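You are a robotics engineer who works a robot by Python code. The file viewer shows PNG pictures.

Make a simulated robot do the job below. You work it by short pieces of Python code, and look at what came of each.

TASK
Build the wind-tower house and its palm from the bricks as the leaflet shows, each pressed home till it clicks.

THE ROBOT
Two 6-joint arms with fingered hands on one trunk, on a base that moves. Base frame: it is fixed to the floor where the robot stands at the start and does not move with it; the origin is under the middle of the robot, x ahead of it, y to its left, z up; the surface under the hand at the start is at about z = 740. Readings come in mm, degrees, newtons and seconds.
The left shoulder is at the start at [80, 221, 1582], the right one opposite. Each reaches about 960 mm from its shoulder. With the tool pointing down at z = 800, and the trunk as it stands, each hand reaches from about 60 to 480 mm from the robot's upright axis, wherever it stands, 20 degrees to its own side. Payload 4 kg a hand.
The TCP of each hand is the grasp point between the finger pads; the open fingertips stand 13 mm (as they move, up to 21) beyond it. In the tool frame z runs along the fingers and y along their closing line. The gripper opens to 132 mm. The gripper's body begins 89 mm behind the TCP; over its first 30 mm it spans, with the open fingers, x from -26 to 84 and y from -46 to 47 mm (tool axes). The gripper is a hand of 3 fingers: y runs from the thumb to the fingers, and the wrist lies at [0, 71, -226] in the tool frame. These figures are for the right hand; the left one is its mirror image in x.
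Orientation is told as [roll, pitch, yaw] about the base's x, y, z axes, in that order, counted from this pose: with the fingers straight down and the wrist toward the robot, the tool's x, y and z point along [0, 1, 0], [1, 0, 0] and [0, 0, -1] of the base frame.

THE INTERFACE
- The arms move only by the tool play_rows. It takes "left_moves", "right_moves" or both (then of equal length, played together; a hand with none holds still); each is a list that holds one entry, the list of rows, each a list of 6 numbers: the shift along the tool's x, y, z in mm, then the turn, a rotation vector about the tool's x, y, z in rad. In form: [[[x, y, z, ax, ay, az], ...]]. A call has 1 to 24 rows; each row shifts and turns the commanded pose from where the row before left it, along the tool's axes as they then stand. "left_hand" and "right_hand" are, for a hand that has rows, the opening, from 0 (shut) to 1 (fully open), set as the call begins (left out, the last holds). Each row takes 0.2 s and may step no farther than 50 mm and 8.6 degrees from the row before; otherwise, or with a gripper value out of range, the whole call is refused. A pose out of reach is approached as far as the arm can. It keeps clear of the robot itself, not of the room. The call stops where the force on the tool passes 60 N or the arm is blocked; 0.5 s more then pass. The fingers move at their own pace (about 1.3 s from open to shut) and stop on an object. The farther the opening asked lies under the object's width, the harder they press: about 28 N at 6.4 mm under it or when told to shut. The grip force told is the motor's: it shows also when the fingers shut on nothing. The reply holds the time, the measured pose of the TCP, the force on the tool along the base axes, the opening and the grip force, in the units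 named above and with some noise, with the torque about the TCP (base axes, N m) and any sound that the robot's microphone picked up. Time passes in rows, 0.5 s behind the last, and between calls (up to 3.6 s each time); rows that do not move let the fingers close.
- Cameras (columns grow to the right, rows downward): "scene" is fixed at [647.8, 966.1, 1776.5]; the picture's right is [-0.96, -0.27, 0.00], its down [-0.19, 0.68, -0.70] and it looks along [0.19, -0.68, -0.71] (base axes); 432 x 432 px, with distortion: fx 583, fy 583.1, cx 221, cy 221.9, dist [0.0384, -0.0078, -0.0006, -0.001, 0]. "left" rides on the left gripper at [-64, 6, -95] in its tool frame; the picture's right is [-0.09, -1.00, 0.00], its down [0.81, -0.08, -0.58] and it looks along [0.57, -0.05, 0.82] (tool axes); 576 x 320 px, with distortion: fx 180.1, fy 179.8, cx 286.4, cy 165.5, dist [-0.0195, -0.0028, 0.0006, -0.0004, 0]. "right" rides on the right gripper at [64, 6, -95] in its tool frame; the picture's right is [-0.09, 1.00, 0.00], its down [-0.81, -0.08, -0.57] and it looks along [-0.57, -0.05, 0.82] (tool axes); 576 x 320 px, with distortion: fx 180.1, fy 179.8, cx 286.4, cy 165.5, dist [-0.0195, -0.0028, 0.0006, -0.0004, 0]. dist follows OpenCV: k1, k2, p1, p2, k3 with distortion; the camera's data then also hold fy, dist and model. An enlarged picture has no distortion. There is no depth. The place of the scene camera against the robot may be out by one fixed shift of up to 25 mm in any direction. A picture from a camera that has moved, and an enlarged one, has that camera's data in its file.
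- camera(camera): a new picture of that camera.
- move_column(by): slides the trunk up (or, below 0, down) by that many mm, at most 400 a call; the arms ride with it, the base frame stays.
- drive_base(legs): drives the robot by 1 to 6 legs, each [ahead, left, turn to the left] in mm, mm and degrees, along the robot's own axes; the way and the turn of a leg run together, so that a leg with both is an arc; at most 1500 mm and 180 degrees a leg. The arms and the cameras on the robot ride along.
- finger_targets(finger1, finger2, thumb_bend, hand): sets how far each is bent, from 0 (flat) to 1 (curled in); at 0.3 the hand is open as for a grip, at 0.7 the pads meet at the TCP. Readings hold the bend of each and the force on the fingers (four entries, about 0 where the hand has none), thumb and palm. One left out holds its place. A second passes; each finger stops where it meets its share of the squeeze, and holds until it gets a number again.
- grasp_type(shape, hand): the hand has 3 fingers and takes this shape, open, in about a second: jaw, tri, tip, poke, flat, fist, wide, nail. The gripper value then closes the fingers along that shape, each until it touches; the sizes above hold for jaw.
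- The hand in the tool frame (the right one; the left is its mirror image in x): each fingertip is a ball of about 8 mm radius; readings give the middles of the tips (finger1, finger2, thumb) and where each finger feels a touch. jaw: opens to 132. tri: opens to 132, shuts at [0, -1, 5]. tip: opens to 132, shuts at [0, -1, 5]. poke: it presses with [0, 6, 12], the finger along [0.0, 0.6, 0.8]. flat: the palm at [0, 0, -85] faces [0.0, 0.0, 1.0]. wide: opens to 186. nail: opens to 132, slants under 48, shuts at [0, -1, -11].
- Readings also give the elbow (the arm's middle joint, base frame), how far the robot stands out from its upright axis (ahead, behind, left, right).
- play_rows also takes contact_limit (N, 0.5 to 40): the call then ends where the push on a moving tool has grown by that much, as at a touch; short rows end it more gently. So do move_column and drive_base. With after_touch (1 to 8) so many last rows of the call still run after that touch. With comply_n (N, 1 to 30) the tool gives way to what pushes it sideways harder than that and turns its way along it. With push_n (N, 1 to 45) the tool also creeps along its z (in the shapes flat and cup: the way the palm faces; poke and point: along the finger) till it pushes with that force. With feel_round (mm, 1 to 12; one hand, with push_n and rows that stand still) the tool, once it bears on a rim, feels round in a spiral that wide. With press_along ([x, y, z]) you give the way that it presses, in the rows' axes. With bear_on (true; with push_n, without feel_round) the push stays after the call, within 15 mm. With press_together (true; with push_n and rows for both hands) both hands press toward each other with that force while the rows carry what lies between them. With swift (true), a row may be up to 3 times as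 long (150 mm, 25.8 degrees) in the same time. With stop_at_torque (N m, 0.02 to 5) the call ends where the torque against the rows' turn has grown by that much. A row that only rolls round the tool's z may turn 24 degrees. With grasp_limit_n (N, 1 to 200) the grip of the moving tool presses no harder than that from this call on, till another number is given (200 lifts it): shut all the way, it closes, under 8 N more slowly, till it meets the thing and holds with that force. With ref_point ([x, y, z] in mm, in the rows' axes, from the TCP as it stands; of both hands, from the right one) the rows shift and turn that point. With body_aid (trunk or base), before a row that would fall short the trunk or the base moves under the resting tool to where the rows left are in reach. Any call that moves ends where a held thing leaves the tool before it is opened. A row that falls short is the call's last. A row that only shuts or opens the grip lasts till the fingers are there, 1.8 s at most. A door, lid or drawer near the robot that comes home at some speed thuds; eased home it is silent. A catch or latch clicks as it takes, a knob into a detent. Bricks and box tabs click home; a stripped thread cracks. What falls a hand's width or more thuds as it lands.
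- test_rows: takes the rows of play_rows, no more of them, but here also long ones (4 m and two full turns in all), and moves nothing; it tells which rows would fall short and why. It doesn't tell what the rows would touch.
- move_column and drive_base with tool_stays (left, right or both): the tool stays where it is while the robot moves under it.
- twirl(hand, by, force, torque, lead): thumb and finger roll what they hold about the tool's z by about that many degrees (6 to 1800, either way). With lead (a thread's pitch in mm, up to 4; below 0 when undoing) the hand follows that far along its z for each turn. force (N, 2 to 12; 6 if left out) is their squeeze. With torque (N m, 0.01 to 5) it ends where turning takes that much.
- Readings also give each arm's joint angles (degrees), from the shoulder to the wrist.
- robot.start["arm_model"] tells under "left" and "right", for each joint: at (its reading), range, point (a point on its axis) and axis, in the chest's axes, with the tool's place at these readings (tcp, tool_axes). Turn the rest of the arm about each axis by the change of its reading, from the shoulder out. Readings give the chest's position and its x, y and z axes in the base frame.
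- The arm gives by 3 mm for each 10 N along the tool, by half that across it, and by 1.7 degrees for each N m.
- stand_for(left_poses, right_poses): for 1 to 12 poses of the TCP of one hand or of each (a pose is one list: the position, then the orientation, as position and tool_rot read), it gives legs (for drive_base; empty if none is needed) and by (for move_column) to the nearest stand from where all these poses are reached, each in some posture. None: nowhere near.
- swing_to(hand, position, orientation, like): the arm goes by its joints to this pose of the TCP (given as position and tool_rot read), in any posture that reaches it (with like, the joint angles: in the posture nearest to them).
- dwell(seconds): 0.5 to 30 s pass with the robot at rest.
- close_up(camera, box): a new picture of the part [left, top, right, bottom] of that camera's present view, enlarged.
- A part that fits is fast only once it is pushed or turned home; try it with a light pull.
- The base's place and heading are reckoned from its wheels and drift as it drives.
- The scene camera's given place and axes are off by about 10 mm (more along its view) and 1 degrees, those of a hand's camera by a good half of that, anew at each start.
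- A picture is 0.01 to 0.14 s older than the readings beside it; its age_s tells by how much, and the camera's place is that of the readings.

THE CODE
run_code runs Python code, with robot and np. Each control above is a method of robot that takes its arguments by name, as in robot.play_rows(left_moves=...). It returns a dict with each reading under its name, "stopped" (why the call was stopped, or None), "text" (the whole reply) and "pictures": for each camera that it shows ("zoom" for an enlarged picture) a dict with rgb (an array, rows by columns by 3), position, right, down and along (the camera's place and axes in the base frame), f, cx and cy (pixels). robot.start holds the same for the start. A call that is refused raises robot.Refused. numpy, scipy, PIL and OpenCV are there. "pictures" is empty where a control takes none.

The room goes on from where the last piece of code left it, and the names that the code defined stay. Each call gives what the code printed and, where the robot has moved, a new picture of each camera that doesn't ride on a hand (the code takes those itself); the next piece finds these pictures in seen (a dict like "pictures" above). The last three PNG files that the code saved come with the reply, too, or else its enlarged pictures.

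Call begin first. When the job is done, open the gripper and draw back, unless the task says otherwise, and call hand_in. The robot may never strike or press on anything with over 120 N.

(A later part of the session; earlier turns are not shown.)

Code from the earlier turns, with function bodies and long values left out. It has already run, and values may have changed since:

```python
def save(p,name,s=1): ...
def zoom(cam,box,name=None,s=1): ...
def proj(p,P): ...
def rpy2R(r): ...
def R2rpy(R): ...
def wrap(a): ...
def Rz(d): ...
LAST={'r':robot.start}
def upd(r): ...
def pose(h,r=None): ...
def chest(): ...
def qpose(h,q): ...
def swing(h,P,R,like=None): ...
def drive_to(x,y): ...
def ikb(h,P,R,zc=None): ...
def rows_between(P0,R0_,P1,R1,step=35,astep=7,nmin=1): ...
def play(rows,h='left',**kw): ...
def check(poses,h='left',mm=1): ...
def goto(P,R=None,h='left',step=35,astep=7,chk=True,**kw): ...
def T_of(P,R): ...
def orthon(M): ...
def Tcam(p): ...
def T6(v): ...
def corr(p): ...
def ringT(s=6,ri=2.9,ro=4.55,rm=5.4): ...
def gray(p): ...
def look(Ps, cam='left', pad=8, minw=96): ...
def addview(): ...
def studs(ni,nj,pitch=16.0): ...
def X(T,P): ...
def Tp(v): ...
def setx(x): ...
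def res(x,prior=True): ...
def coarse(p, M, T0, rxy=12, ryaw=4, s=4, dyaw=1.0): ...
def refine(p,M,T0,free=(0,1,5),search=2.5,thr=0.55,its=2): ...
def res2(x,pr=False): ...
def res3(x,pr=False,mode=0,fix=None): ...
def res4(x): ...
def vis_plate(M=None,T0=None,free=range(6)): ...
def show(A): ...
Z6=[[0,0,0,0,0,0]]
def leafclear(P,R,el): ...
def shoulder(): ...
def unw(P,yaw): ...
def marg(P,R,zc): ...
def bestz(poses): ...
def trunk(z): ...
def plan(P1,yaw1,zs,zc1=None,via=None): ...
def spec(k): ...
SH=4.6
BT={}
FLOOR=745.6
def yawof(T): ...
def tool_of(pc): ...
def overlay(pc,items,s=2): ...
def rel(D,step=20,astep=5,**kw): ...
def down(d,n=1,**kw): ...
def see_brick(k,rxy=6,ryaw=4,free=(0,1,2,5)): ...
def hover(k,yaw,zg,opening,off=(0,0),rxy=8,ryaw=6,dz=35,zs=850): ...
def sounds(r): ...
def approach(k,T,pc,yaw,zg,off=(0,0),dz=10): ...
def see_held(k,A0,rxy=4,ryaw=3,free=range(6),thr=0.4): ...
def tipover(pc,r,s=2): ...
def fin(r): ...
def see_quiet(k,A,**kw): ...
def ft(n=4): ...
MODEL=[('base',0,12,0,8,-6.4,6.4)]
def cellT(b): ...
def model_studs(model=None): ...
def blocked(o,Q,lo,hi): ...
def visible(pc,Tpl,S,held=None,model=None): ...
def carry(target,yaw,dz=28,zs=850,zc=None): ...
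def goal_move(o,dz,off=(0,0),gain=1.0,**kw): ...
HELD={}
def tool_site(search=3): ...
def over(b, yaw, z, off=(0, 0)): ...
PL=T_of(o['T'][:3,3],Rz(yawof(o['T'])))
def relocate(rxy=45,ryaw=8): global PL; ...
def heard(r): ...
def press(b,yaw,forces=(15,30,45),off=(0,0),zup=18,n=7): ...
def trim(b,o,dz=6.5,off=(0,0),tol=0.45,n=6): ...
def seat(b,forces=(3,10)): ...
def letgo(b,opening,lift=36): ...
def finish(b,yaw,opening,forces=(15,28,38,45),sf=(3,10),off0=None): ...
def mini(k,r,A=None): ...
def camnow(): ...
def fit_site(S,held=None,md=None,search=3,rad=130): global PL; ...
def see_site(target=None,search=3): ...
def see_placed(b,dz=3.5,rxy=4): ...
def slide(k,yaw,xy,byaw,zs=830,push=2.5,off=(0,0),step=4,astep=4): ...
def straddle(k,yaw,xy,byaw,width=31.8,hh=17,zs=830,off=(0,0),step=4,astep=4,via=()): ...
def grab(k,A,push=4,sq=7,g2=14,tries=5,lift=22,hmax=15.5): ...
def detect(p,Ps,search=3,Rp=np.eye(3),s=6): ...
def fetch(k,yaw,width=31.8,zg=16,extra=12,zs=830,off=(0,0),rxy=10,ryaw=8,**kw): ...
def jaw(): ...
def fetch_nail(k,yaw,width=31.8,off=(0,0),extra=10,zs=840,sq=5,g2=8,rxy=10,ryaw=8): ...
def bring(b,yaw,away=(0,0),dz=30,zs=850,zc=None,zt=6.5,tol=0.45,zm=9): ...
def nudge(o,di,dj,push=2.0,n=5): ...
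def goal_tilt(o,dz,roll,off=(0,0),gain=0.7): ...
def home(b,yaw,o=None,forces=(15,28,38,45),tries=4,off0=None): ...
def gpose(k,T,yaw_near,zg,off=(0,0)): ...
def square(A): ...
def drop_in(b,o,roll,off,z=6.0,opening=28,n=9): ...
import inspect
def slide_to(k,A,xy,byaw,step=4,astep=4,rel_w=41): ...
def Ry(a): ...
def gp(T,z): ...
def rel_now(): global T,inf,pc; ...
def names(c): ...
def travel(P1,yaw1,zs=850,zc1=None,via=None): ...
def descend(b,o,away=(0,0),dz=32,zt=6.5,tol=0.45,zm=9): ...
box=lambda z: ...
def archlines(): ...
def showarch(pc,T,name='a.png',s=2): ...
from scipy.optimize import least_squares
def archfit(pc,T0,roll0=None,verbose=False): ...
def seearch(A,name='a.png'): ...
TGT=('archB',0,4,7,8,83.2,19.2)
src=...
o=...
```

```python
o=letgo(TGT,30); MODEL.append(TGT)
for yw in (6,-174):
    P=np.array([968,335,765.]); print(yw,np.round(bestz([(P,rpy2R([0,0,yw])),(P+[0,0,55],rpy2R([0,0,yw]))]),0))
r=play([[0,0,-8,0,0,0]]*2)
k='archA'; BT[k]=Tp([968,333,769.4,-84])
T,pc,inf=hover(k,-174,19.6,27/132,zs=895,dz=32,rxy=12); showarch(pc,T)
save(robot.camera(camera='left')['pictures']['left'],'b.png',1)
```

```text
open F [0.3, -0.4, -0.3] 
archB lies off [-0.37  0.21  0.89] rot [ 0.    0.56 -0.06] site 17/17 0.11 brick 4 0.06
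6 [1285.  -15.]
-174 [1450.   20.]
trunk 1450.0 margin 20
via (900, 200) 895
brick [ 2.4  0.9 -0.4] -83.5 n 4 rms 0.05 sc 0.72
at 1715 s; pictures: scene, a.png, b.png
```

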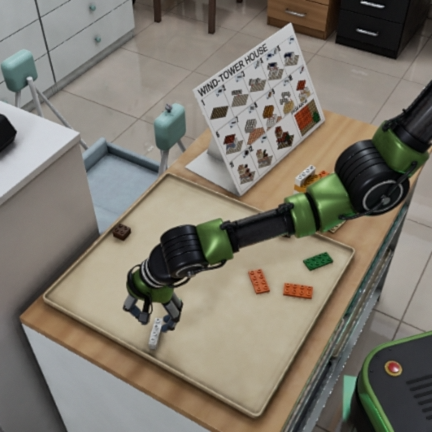

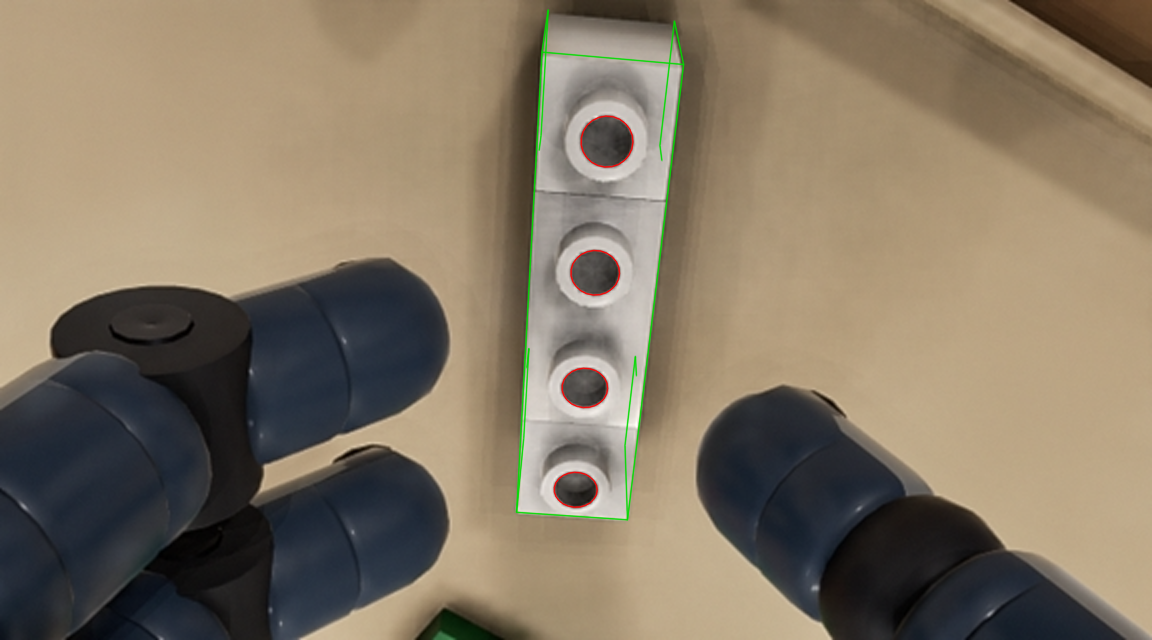

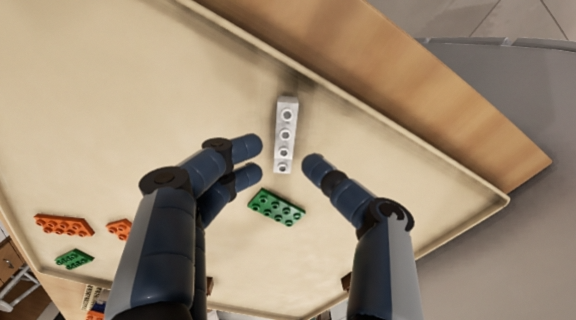

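```python
BT[k]=T
A=approach(k,T,pc,-174,19.2)
r=play(Z6*2); A=mini(k,r,A)
r=play(Z6*7,hand=0,grasp_limit_n=5); A=mini(k,r,A)
assert r['left_finger forces'][4]>3
r=play([[0,0,-11,0,0,0]]*2+Z6*2); A=mini(k,r,A); A=seearch(A,'b.png')
r=play(Z6*5,hand=0,grasp_limit_n=11); A=seearch(A); HELD.clear(); HELD.update(k=k,A=A)
```

```text
to go [-0.5 -0.7 10.3] [ 0.  -0.2 -0.1] n 4 rms 0.03
brick in tool [ 1.5  0.1 -4.6] F [-0.1, 0.3, 0.8]
h [13.9 14.9 15.4] xy [1.5 0.1] tilt [ 0.4 -0. ] up -0.1 n4/0.02 w 27.8 sp 43.1 gf 0.0 F [0.28, -0.11, -0.01] ff [0.0, 0.0, 0.0]  
h [14.7 13.4 14.7] xy [1.4 0.2] tilt [ 0.5 -0. ] up 0.3 n4/0.03 w 12.5 sp 29.5 gf 4.9 F [0.03, -0.02, 0.18] ff [2.2, 2.2, 4.2]  
h [14.4 13.3 14.5] xy [1.2 0.2] tilt [ 0.8 -0. ] up 21.5 n4/0.03 w 12.4 sp 29.5 gf 4.8 F [-0.28, -0.08, 0.26] ff [2.1, 2.2, 4.2]  
edges [(8, -0.05), (8, -0.13), (0, None), (8, -0.06), (8, -0.21), (8, -0.06), (8, 0.16)]
h [17.  15.3 15.7] xyz [ 2.4  0.2 -3.5] tilt [-0.5  2. ] {'n': np.int64(4), 'rms': np.float64(0.18), 'ne': np.int64(48), 'erms': np.float64(0.29)} w 12.4 ff [2.1, 2.2, 4.2]
edges [(8, -0.1), (7, -0.02), (0, None), (8, -0.21), (8, -0.14), (8, -0.09), (8, 0.23)]
h [15.4 14.9 17.3] xyz [ 2.6 -0.  -3.8] tilt [-0.2  2. ] {'n': np.int64(4), 'rms': np.float64(0.19), 'ne': np.int64(47), 'erms': np.float64(0.25)} w 13.3 ff [4.9, 4.8, 9.7]
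at 1721 s; pictures: scene, b.png, a.png
```

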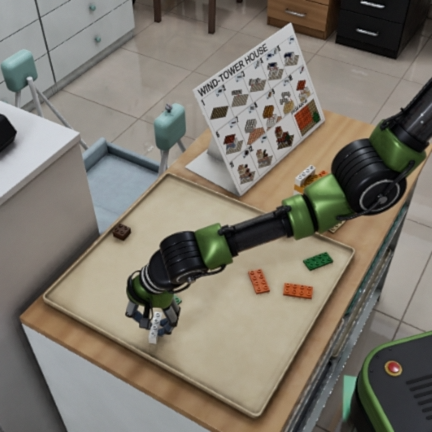

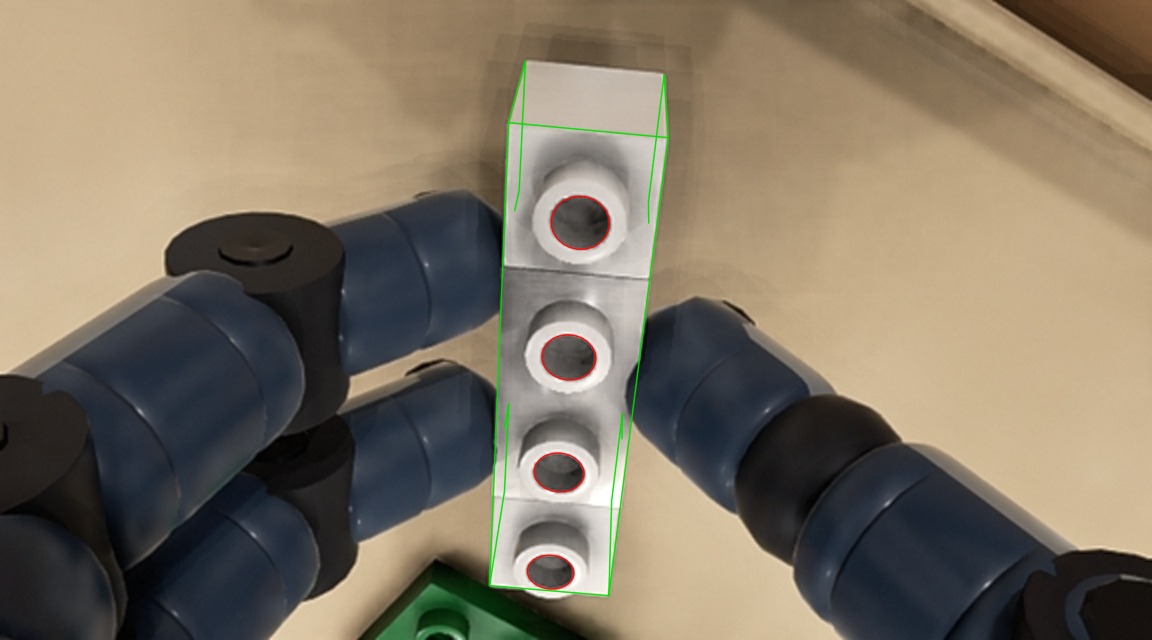

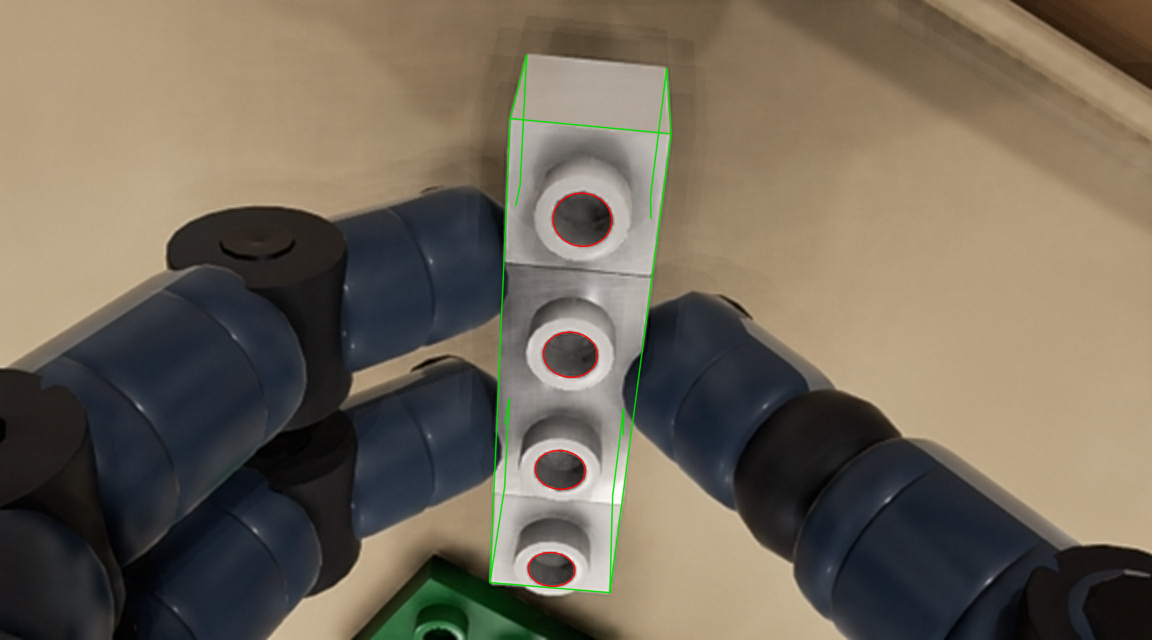

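```python
TGT=('archA',0,4,4,5,83.2,19.2)
Tt=PL@cellT(TGT)@T_of([0,0,26],Rz(0))@np.linalg.inv(HELD['A'])
if abs(wrap(R2rpy(Tt[:3,:3])[2]-153))>20: Tt=PL@cellT(TGT)@T_of([0,0,26],Rz(180))@np.linalg.inv(HELD['A'])
print(Tt[:3,3].round(1),R2rpy(Tt[:3,:3]).round(1))
r=travel(Tt[:3,3],154,893,1585); print(r['left_joint angles'])
r=play(Z6*4,hand=0,grasp_limit_n=16); o=see_site(TGT)
r=goal_move(o,17,(0.6,0),step=6); o=see_site(TGT)
r=goal_move(o,9,(0.6,0),step=5,contact_limit=4); print(r['stopped']); o=see_site(TGT)
o=trim(TGT,o,dz=6.5,off=(0.6,0.15),tol=0.35,n=8)
```

```text
[ 698.4 -113.2  876.1] [ -0.2  -2.  152.5]
via (900, 200) 893
[19.2, -16.6, 0.0, 93.5, -13.7, -39.0, -158.8]
foot [ 0.34  0.83 23.33] off [ 0.64  0.24 23.32] rot [1.4 0.7 1.3] site 17/17 0.10 held 4 0.16 F [ 0.2 -0.1 -0.5] ff 14.2 
foot [ 0.85  0.4  17.27] off [ 0.89  0.2  17.27] rot [ 0.5  0.1 -0.1] site 17/17 0.13 held 4 0.15 F [ 0.4  0.7 -1. ] ff 14.2 
None
foot [-0.3  -0.45  9.19] off [-0.29 -0.26  9.19] rot [-0.4  0.  -0.2] site 18/18 0.14 held 4 0.16 F [ 0.3  0.  -0.1] ff 14.2 
foot [1.05 0.18 6.36] off [1.1  0.06 6.36] rot [0.3 0.1 0.3] site 19/19 0.14 held 4 0.17 F [-0.1  0.  -0. ] ff 14.2 
foot [1.2  1.09 6.38] off [1.12 1.16 6.38] rot [-0.2 -0.2 -0.2] site 18/18 0.15 held 4 0.16 F [-0.2 -0.1 -0.4] ff 14.1 
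foot [ 0.95 -0.05  7.34] off [0.71 0.11 7.34] rot [-0.4 -0.6  0.2] site 20/20 0.16 held 4 0.16 F [-0.3 -0.1  0.3] ff 14.9
at 1753 s; pictures: scene, b.png, a.png
```

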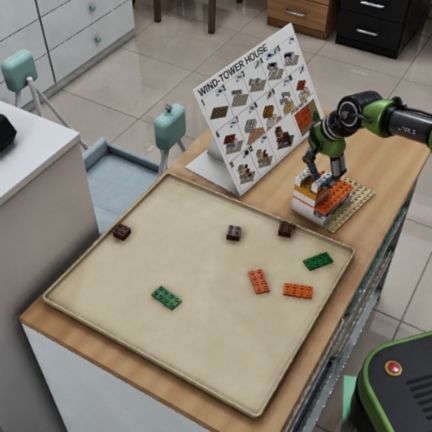

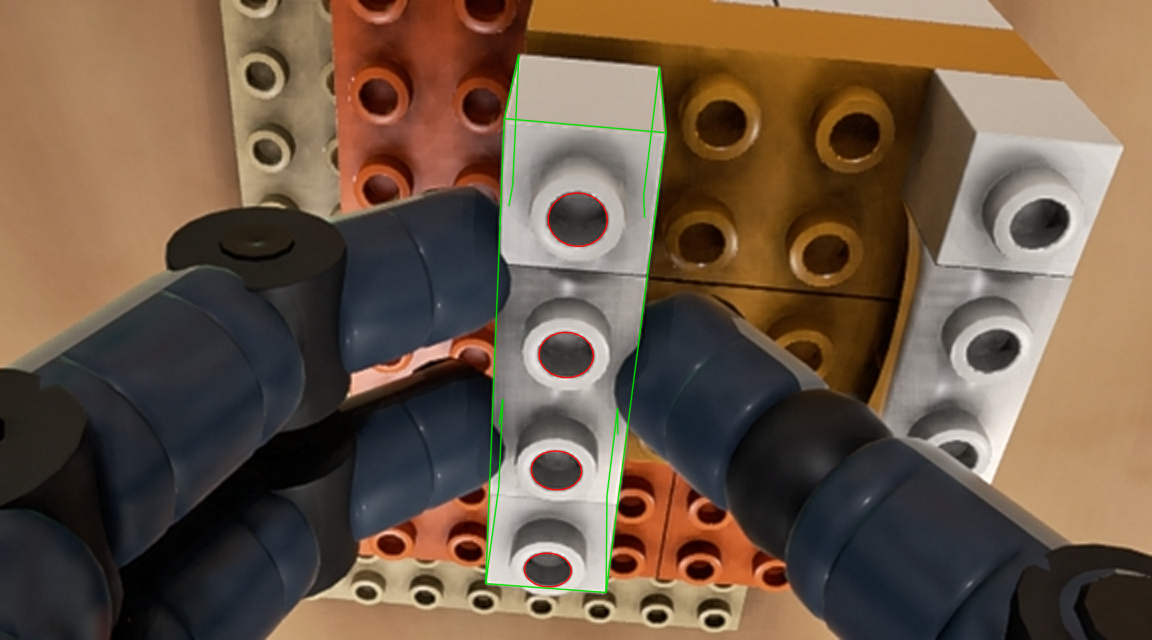

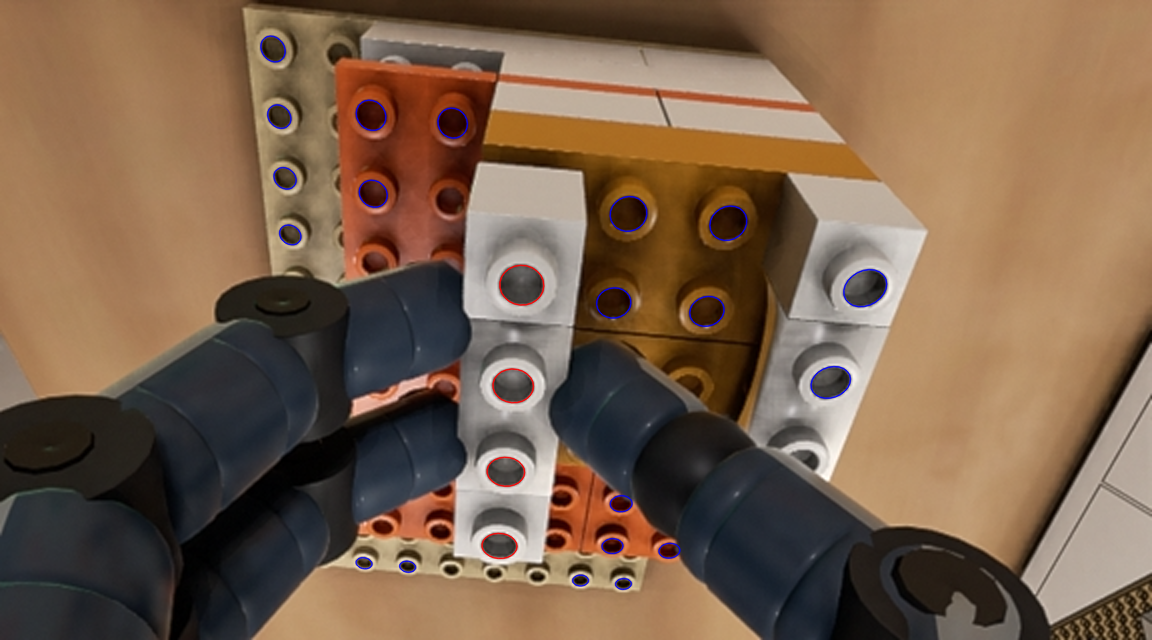

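```python
for f in (3,7,11,15):
    r=play(Z6*6,push_n=f); snd=heard(r); o=see_site(TGT)
    tp=np.array(r['left_fingertips']); print('   push',f,'h',(X(np.linalg.inv(HELD['A']),tp)[:,2]+23.8).round(1),snd)
    if snd or o['e'][2]>4.1 or abs(o['ro'][0])>3: break
```

```text
foot [-0.4   0.11  3.36] off [-0.27  0.1   3.36] rot [0.  0.3 0. ] site 19/19 0.15 held 4 0.13 F [0.2 0.  0.6] ff 15.5 
   push 3 h [13.9 14.3 15.7] []
foot [ 1.03 -0.05  0.41] off [0.64 0.38 0.4 ] rot [-1.  -0.9 -0. ] site 19/19 0.14 held 4 0.14 F [-0.5  0.8  4.7] ff 15.0 
   push 7 h [15.  14.9 17.1] []
foot [ 1.12  0.02 -1.03] off [ 0.8   0.1  -1.04] rot [-0.2 -0.8 -0. ] site 20/20 0.20 held 4 0.15 F [-0.5  1.4  8.6] ff 19.5 ['heard: click']
   push 11 h [14.6 14.6 16.4] ['heard: click']
at 1758 s; pictures: scene, b.png, a.png
```

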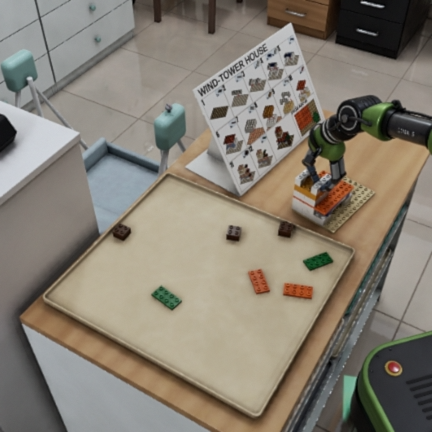

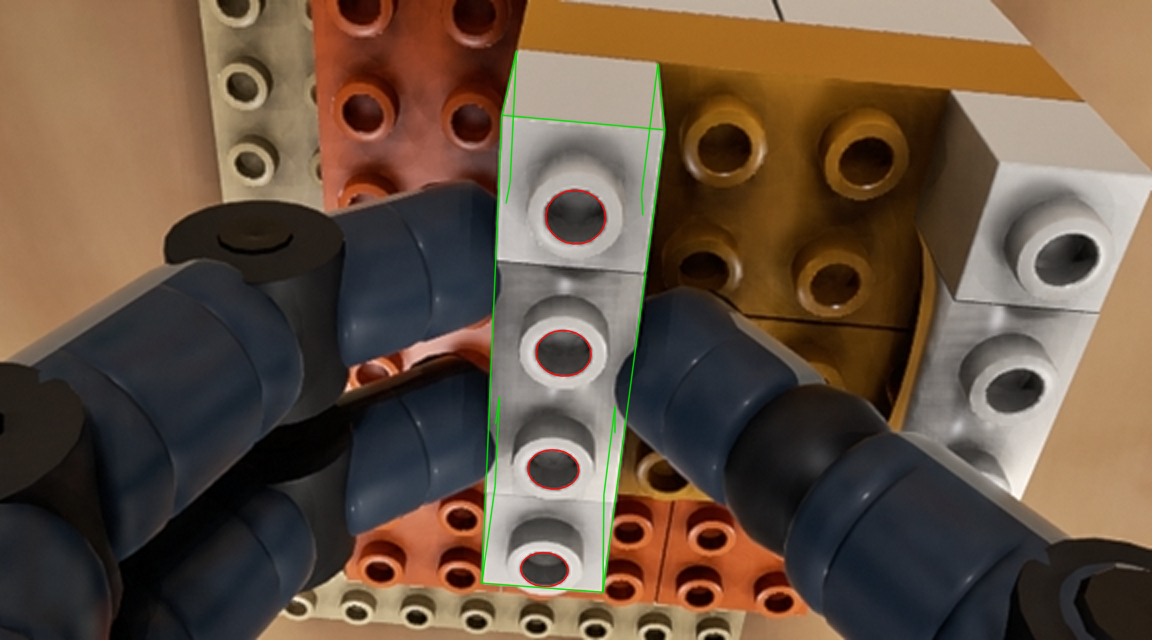

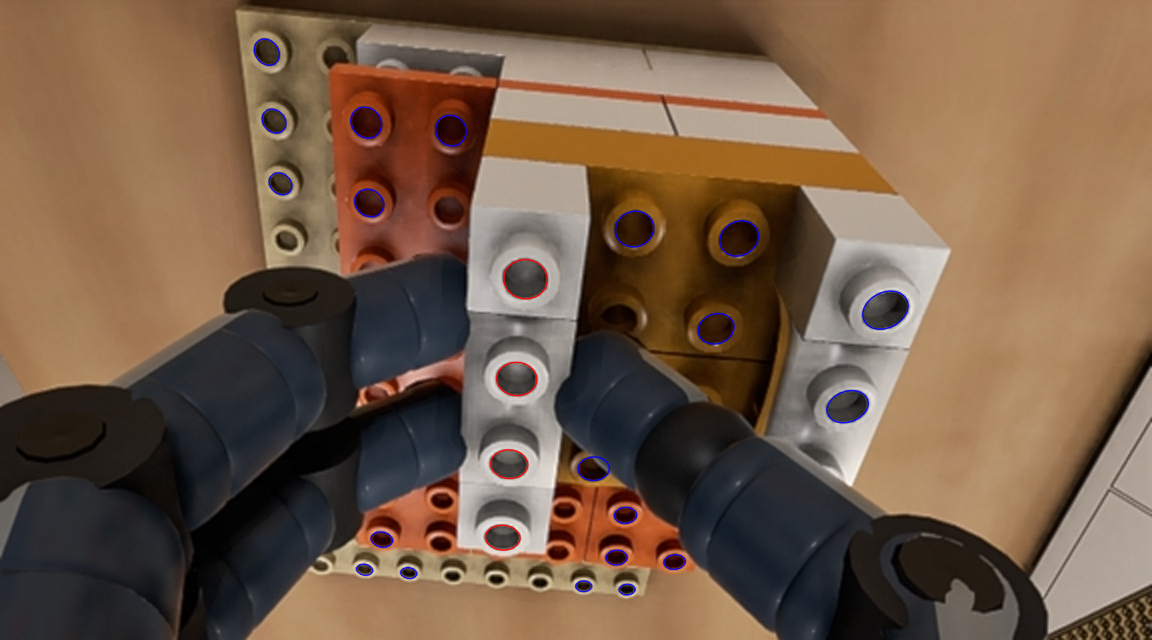

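```python
o=letgo(TGT,19.5); MODEL.append(TGT)
r=play(Z6*5,hand=0.8)
P=X(PL,[-64,-15,135]); r=goto(P,-117.3)
pc=corr(look(X(PL,[[-100,0,75],[-28,0,75],[-100,64,103],[-28,64,103],[-100,0,103],[-28,0,103]]),pad=8)); save(pc,'b.png',2)
p=zoom('scene',[285,160,345,220],'c.png',2)
```

```text
open F [-0.1, 0.3, 0.1] 
archA lies off [-0.41  0.09  0.8 ] rot [-0.    0.56  0.  ] site 27/27 0.10 brick 4 0.03
at 1768 s; pictures: scene, a.png, b.png, c.png
```

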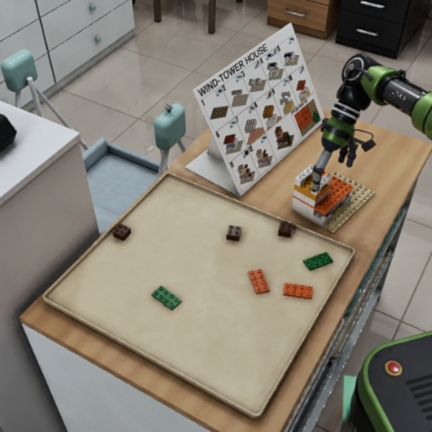

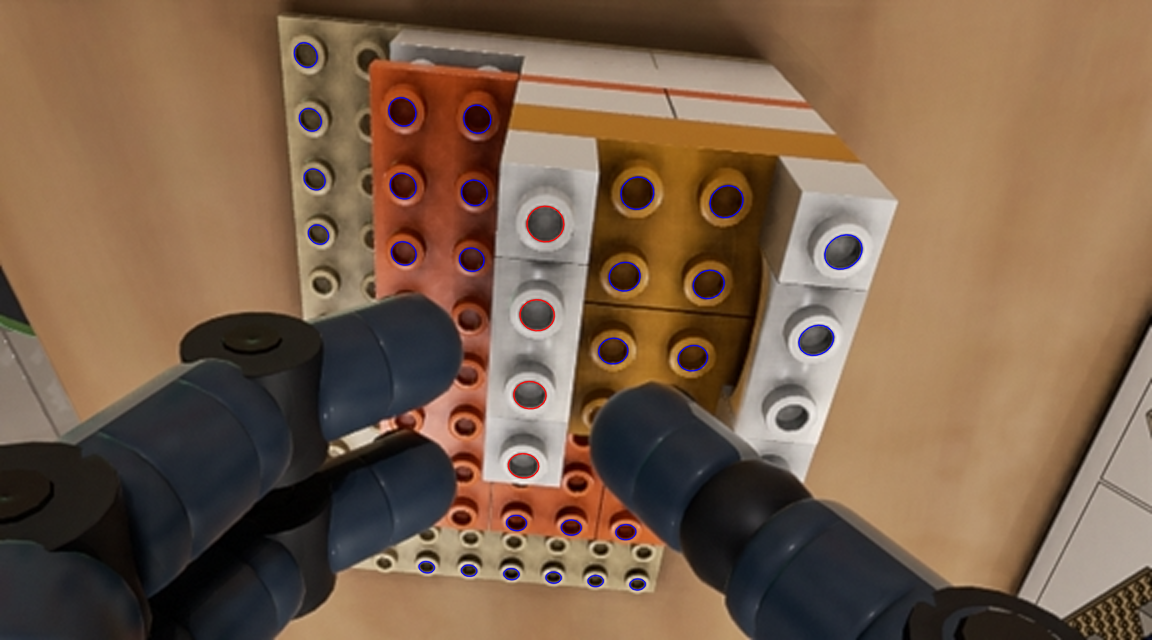

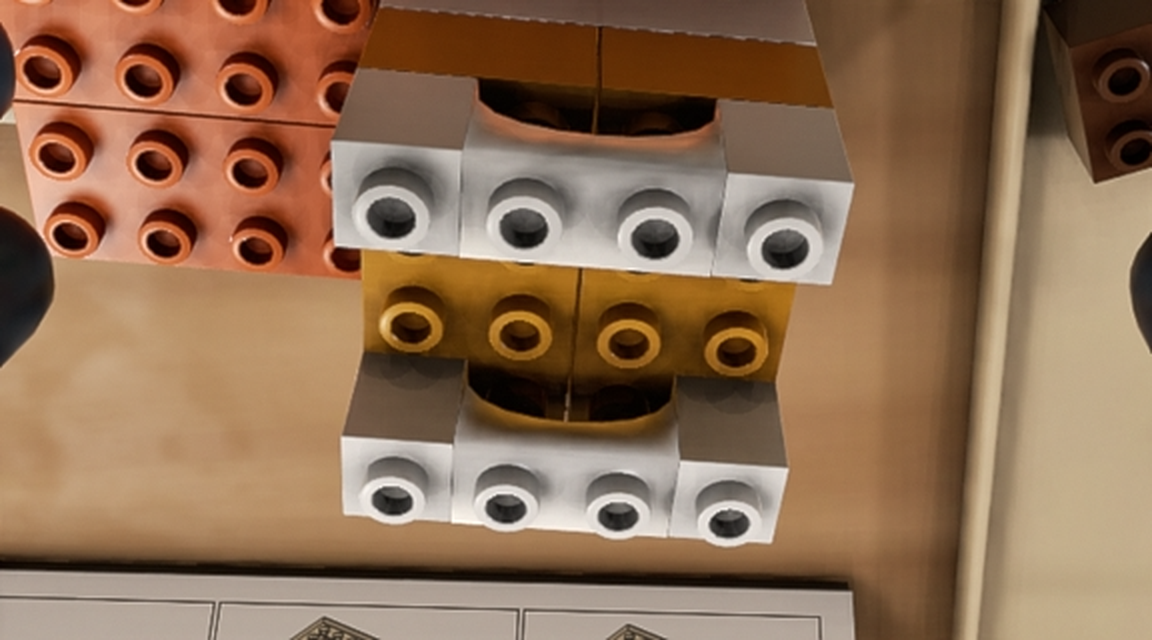

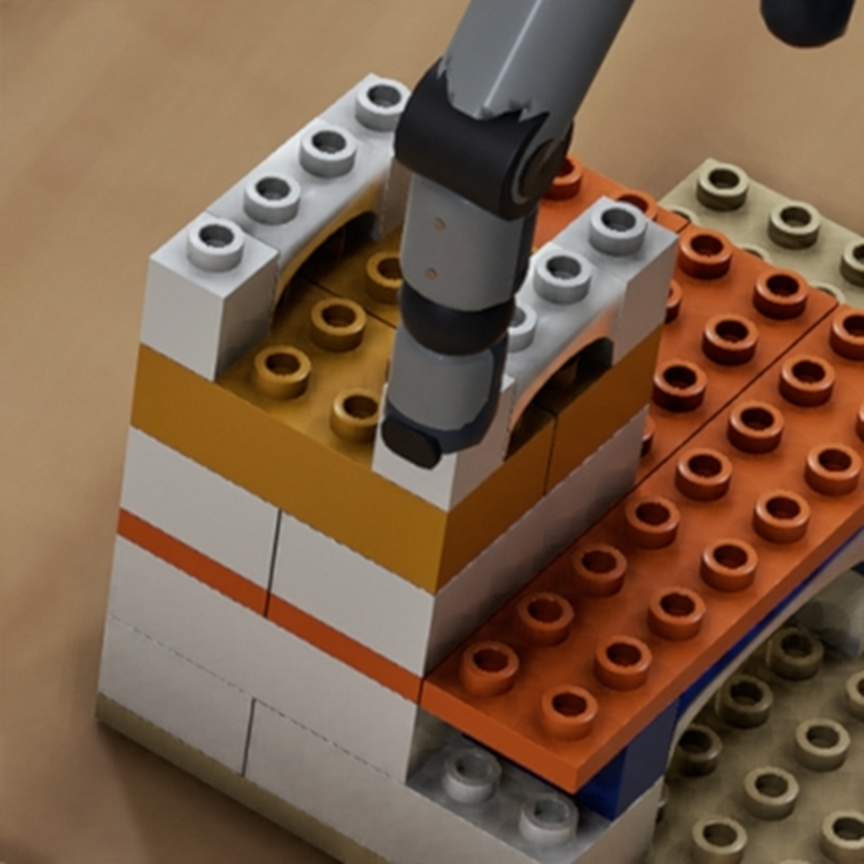

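```python
r=play([[0,0,-7,0,0,0]]*2)
BT['o4B']=Tp([704,145,756.6,4.3])
A,ok=fetch_nail('o4B',-86,zs=900,rxy=12); print(ok,A[:3,3].round(1))
```

```text
trunk 1585.0 margin 37
brick [-0.7  1.2 -0.7] 4.2 n 8 rms 0.12 sc 0.7
to go [1.1 0.8 8.8] [0.1 0.2 0.1] n 8 rms 0.2
brick in tool [ 0.2  0.4 -9.5] F [0.6, 0.2, -0.2]
h [8.7 9.3 9.7] xy [-0.3  0.6] tilt [ 0.2 -0.1] up -0.2 n8/0.22 w 41.6 sp 58.9 gf 0.0 F [0.21, 0.19, 1.36] ff [0.0, 0.1, 2.7]  
h [ 9.1  8.8 11.5] xy [ 0.3 -0.9] tilt [-0.  -0.1] up -0.4 n8/0.29 w 26.8 sp 42.0 gf 5.0 F [-0.13, -0.13, 2.97] ff [1.9, 1.8, 3.4]  
h [19.3 19.3 19.3] xy [-0.5  4.1] tilt [ 0.1 -0.2] up 1.5 n4/0.19 w 10.8 sp 28.2 gf 0.1 F [0.06, 0.15, 0.79] ff [0.0, 0.0, 0.1] stopped in row 4 (left hand): the held thing left the tool; the commanded pose is now the measured one ['stopped in row 4 (left hand): the held thing left the tool; the commanded pose is now the measured one']
None
NOT HELD
False [-0.5  4.1 -2.8]
at 1786 s; pictures: scene, a.png
```

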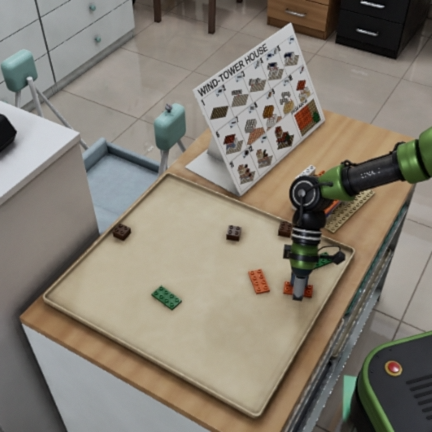

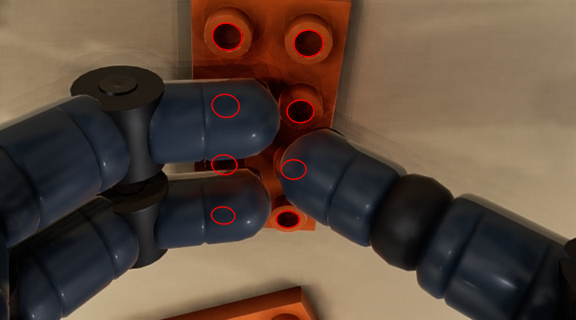

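```python
k='o4B'
r=play([[0,0,-8,0,0,0]]*3+Z6); fin(r); r=play(Z6*5,hand=42/132)
T,pc,inf=see_brick(k,8,8); print(T[:3,3].round(1),yawof(T),inf['n'],inf['rms']); BT[k]=T
A=approach(k,T,pc,-86,1)
r=play(Z6*8,push_n=4); A=mini(k,r,A); print(r.get('left_touch'))
p=zoom('scene',[280,268,320,308],'b.png',2)
```

```text
w 0.1 gf 5.0 z 778.3 F [0.2, -0.5, -0.5] tips [[-12.1, 4.5, -11.0], [12.0, 4.3, -11.2], [0.0, -5.1, -13.0]] ff [0.0, 0.1, 0.0, 0.1, 0.0, 0.0]  
[702.7 141.8 756. ] 4.313281639240278 8 0.20556811076172413
to go [-0.5  0.7  9. ] [-0.1 -0.1  0.1] n 8 rms 0.17
brick in tool [-0.2 -0.8 -9.3] F [-0.4, 0.2, 0.8]
h [8.9 8.3 9.9] xy [ 0.1 -0.5] tilt [-0.3  0.1] up -0.0 n8/0.22 w 42.0 sp 59.5 gf 0.0 F [-0.1, 0.35, 2.13] ff [0.1, 0.0, 4.6]  
[None, None, [1.6, -30.6, -2.6]]
at 1793 s; pictures: scene, a.png, b.png
```

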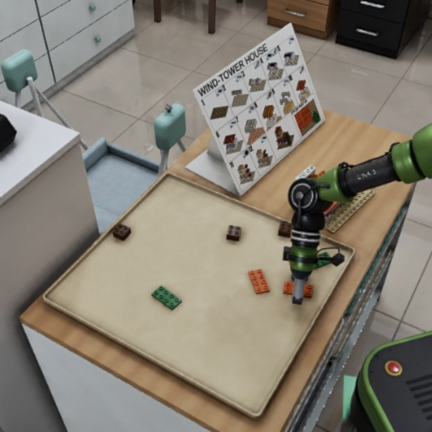

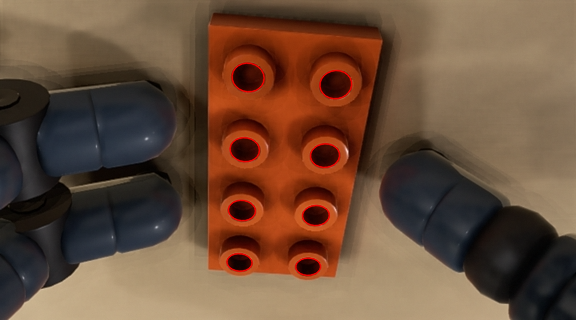

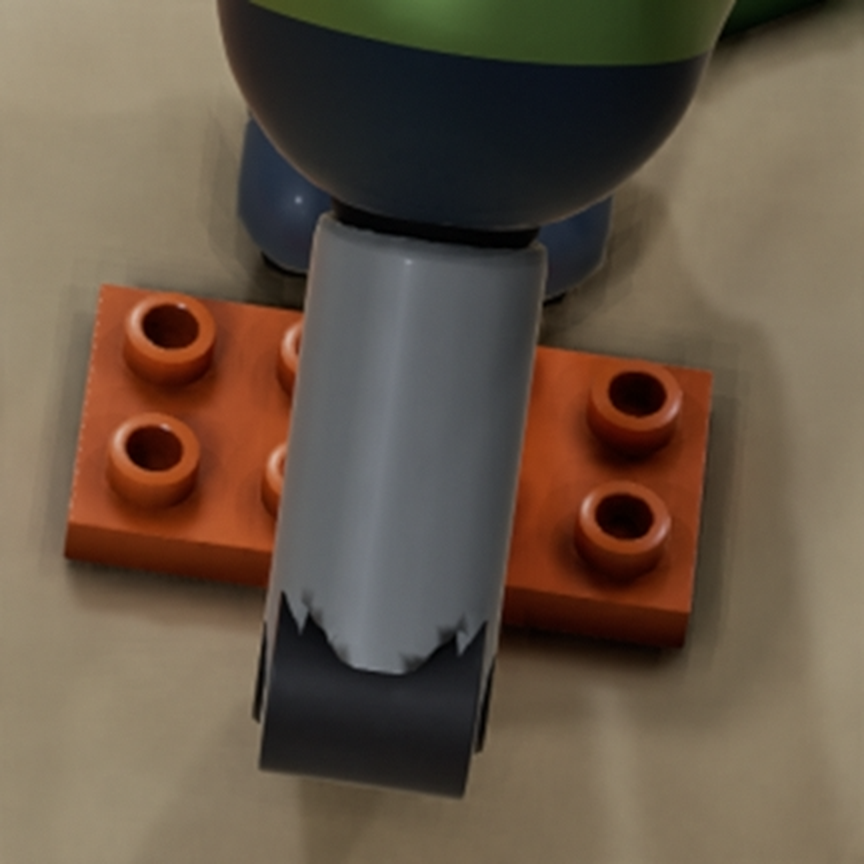

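```python
for w in (36.5,32):
    r=play(Z6*4,push_n=4,hand=w/132); r=play(Z6*6,push_n=4); A=mini(k,r,A)
r=play(Z6*6,push_n=4,hand=0,grasp_limit_n=5); A=mini(k,r,A); print(r.get('left_touch'))
```

```text
h [ 9.5 10.3 10.4] xy [-0.7 -1. ] tilt [-0.2  0.2] up -0.1 n8/0.21 w 36.6 sp 56.2 gf 0.0 F [0.29, -1.45, 4.79] ff [0.0, 0.0, 4.1]  
h [10.  10.3 10.1] xy [-0.5 -0.8] tilt [-0.3  0.2] up -0.2 n8/0.21 w 31.5 sp 50.4 gf 0.0 F [-0.75, -1.67, 5.66] ff [0.0, 0.0, 4.8]  
h [10.3  9.8 10.3] xy [-0.3 -1.6] tilt [-0.4  0.3] up -0.5 n8/0.33 w 24.8 sp 42.4 gf 4.9 F [0.01, 0.0, 3.65] ff [2.3, 2.3, 4.5]  
[[-11.6, 13.4, -5.4], [12.8, 14.1, -6.3], [0.4, -17.0, -6.8]]
at 1801 s; pictures: scene, a.png
```

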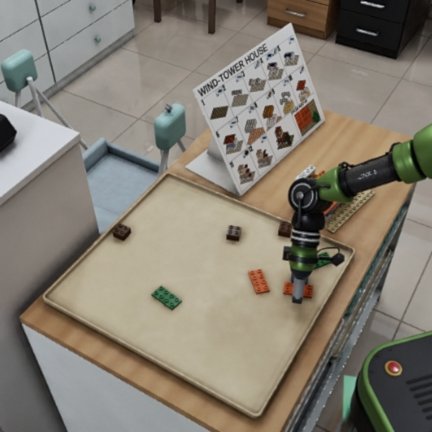

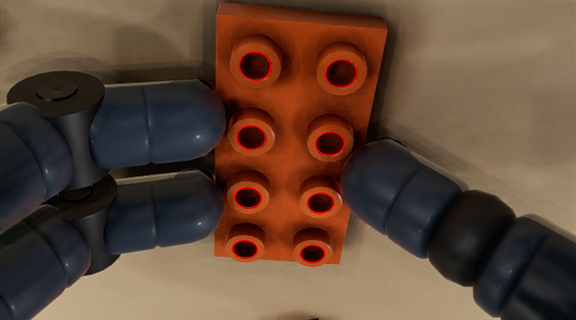

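```python
r=play([[0,0,-8,0,0,0]]*2+Z6*2); A=mini(k,r,A); print(r.get('left_touch'))
up=(T_of(*pose('left'))@A)[2,3]-spec(k)[2]-SH-FLOOR; print(up)
```

```text
h [11.7 12.4 15.9] xy [-0.2 -2.8] tilt [-1.  -2.3] up 11.1 n8/0.44 w 22.7 sp 38.0 gf 5.4 F [0.35, -0.43, 0.6] ff [1.6, 1.7, 3.5]  
[[-12.2, 13.0, -3.7], [11.5, 13.0, -3.1], [0.8, -17.8, -3.2]]
11.350631641687528
at 1802 s; pictures: scene, a.png
```

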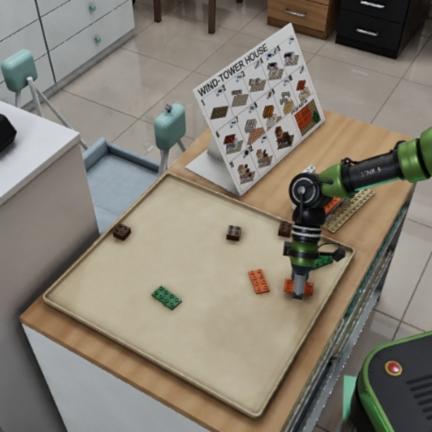

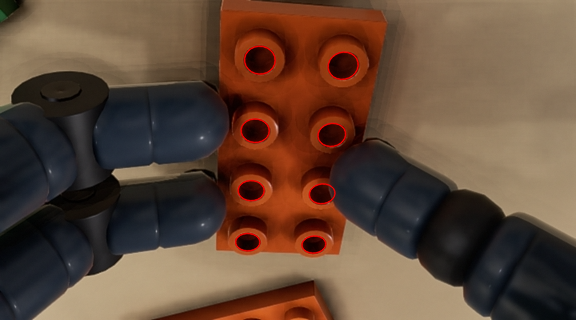

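```python
r=down(6,2); A=mini(k,r,A)
r=upd(robot.dwell(seconds=3)); A=mini(k,r,A)
r=play(Z6*4,hand=0,grasp_limit_n=8); A=mini(k,r,A); print(r.get('left_touch'))
r=upd(robot.dwell(seconds=4)); A=mini(k,r,A); print(r.get('left_touch'))
```

```text
h [11.6 12.3 15.9] xy [-0.2 -2.8] tilt [-0.9 -2.4] up 6.8 n8/0.39 w 22.7 sp 38.0 gf 4.4 F [-0.1, -0.1, 0.2] ff [1.6, 1.7, 3.4]  
h [11.6 12.3 15.8] xy [-0.2 -2.8] tilt [-0.9 -2.4] up 6.8 n8/0.42 w 22.7 sp 38.0 gf 5.3 F [0.14, 0.03, 0.01] ff [1.7, 1.7, 3.4]  
h [13.  13.2 15.6] xy [-0.2 -2.4] tilt [-0.9 -0.8] up 6.5 n8/0.42 w 22.1 sp 39.0 gf 8.4 F [0.05, -0.23, -0.16] ff [2.9, 2.9, 5.9]  
[[-12.2, 14.6, -3.3], [11.1, 14.3, -3.1], [-0.5, -17.8, -3.6]]
h [13.  13.2 15.7] xy [-0.2 -2.5] tilt [-0.9 -0.9] up 6.5 n8/0.41 w 22.0 sp 39.0 gf 7.9 F [0.09, -0.07, 0.11] ff [2.9, 3.0, 5.8]  
[[-11.4, 13.6, -2.6], [11.0, 14.1, -3.8], [0.2, -17.6, -2.7]]
at 1811 s; pictures: scene, a.png
```

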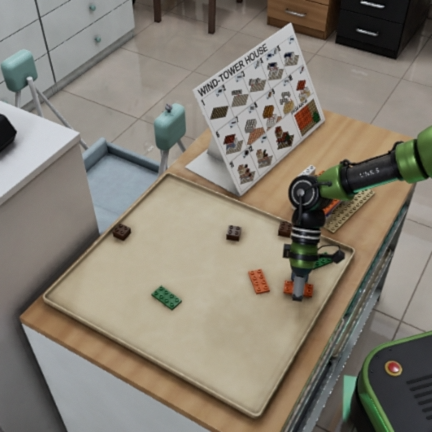

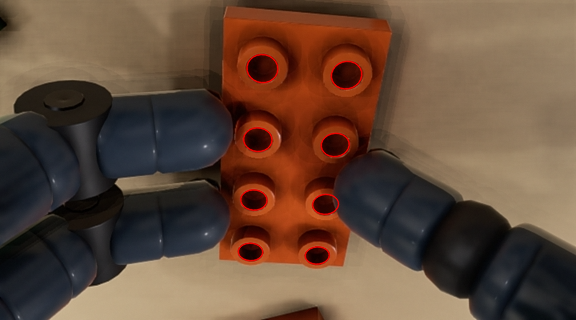

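```python
def refine(p,M,T0,free=(0,1,5),search=2.5,thr=0.55,its=2):
    T=T0.copy(); free=list(free)
    for it in range(its):
        d=detect(p,X(T,M),search,T[:3,:3]); idx=np.where(d[:,2]>thr)[0]
        if len(idx)<2: return T,dict(n=len(idx),rms=9,idx=idx,d=d,uv=d[idx,:2],p=p,M=M[idx])
        for rep in range(3):
            def f(v):
                w=np.zeros(6); w[free]=v; return (proj(p,X(T@T6(w),M[idx]))-d[idx,:2]).ravel()
            s=least_squares(f,np.zeros(len(free)),loss='soft_l1',f_scale=0.3); e=np.linalg.norm(s.fun.reshape(-1,2),axis=1)
            if rep<2 and len(idx)>=7 and len(free)==6 and e.max()>max(0.6,3*np.median(e)): idx=np.delete(idx,e.argmax())
            else: break
        w=np.zeros(6); w[free]=s.x; T=T@T6(w)
    return T,dict(n=len(idx),rms=float(np.sqrt(np.mean(s.fun**2))),idx=idx,d=d,uv=d[idx,:2],p=p,M=M[idx])
A=mini(k,LAST['r'],A); HELD.clear(); HELD.update(k=k,A=A); r=down(-24,3)
TGT=('o4B',0,2,4,8,102.4,6.4)
o=bring(TGT,-117,dz=24,zs=890,tol=0.35)
```

```text
h [13.  13.2 15.7] xy [-0.2 -2.5] tilt [-0.9 -0.9] up 6.5 n8/0.41 w 22.0 sp 39.0 gf 7.9 F [0.09, -0.07, 0.11] ff [2.9, 3.0, 5.8]  
off [-1.72  4.51 24.32] rot [ 0.5 -2.7  0.4] site 60/60 0.11 held 7 0.25 F [ 1.8 -0.1 -0.6] ff 8.1 
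off [ 0.21 -0.39 18.32] rot [ 0.2 -0.5 -0. ] site 63/63 0.12 held 7 0.25 F [-0.3 -0.7 -0.3] ff 8.1 
off [ 0.49 -0.94  9.27] rot [-0.1 -0.1 -0.1] site 60/61 0.11 held 7 0.24 F [0.6 0.2 0.1] ff 8.2 
off [0.23 0.42 6.03] rot [ 0.2  0.2 -0.1] site 60/60 0.13 held 7 0.24 F [-0.3  0.1 -0.1] ff 8.1 
off [-0.62 -0.23  6.48] rot [-0.1 -0.1 -0.1] site 62/62 0.12 held 7 0.22 F [-0.2  0.1 -0.4] ff 8.0 
off [0.07 0.45 6.02] rot [-0.1 -0.1 -0.1] site 59/61 0.11 held 7 0.22 F [-0.1  0.  -0.3] ff 8.1 
off [1.12 0.48 6.28] rot [-0.2  3.5 -0. ] site 58/60 0.11 held 7 0.23 F [-0.  -0.1 -0.1] ff 7.5 
off [ 0.53 -0.07  6.81] rot [ 0.6  0.7 -0. ] site 58/59 0.11 held 7 0.25 F [-0.2 -0.2 -0. ] ff 7.7 
off [-0.97  0.02  7.31] rot [ 0.3  0.3 -0.1] site 58/59 0.11 held 7 0.23 F [-0.1  0.6 -0.5] ff 7.6 
off [-0.36  0.55  5.87] rot [-0.1 -0.  -0.1] site 59/59 0.10 held 7 0.22 F [-0.3 -0.4 -0. ] ff 7.7 
off [-1.34 -0.78  6.65] rot [-0.3 -3.  -0.1] site 60/60 0.10 held 7 0.21 F [-0.1 -0.2  0.4] ff 7.3
at 1826 s; pictures: scene, a.png
```

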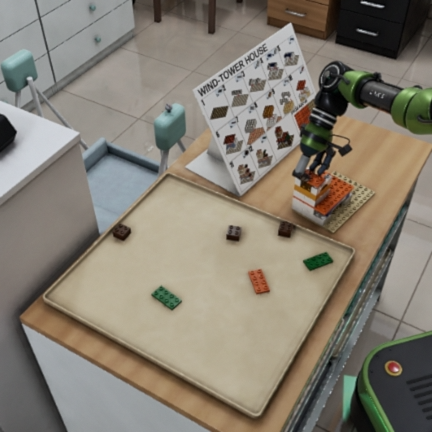

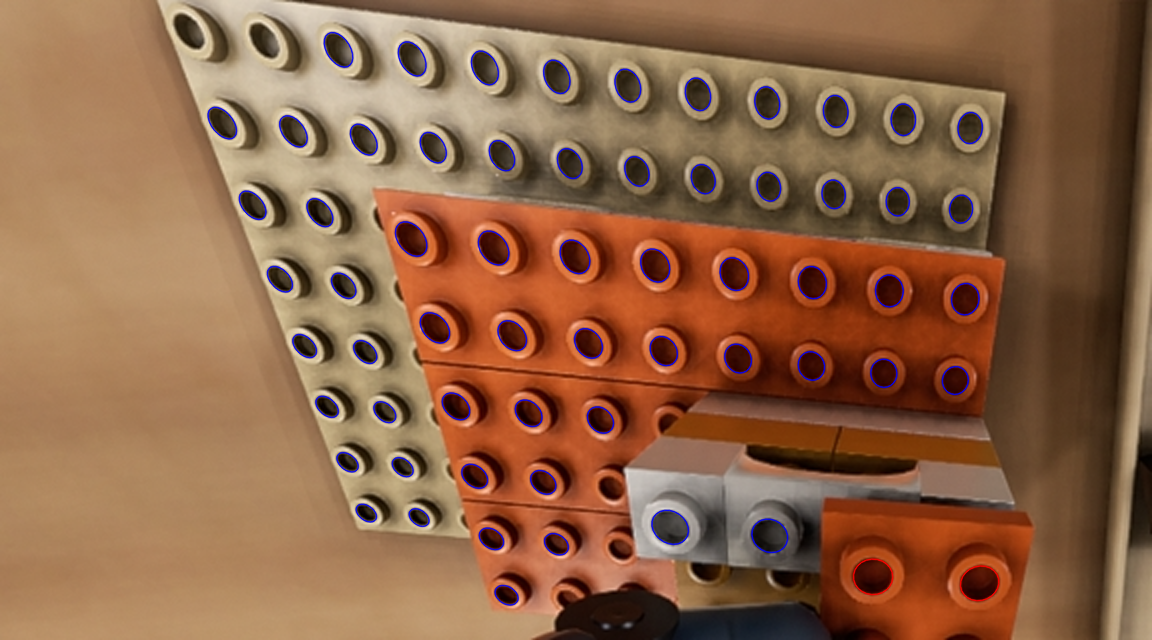

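```python
A=mini(k,LAST['r'],HELD['A'])
o=see_site(TGT); o=trim(TGT,o,dz=6.0,tol=0.5,n=6)
if np.abs(o['e'][:2]).max()<0.55 and np.abs(o['ro']).max()<1.2:
    r=play(Z6*6,push_n=2); o=see_site(TGT)
```

```text
h [12.8 12.3 15.5] xy [-0.1 -3.1] tilt [-0.4 -3.2] up 110.4 n7/0.17 w 21.0 sp 38.6 gf 8.5 F [-0.13, -0.25, 0.41] ff [3.6, 3.8, 7.3]  
off [-1.29 -0.72  6.57] rot [-0.3 -3.  -0.1] site 60/60 0.11 held 7 0.22 F [-0.1 -0.2  0.4] ff 7.3 
off [ 0.26 -0.43  6.34] rot [-0.3 -0.2 -0. ] site 61/63 0.11 held 7 0.22 F [-0.2  0.3 -0.1] ff 7.3 
off [-0.17  0.45  2.99] rot [ 0.3 -0.4 -0. ] site 58/59 0.11 held 7 0.22 F [-0.1 -0.2  0.2] ff 7.7
at 1828 s; pictures: scene, a.png
```

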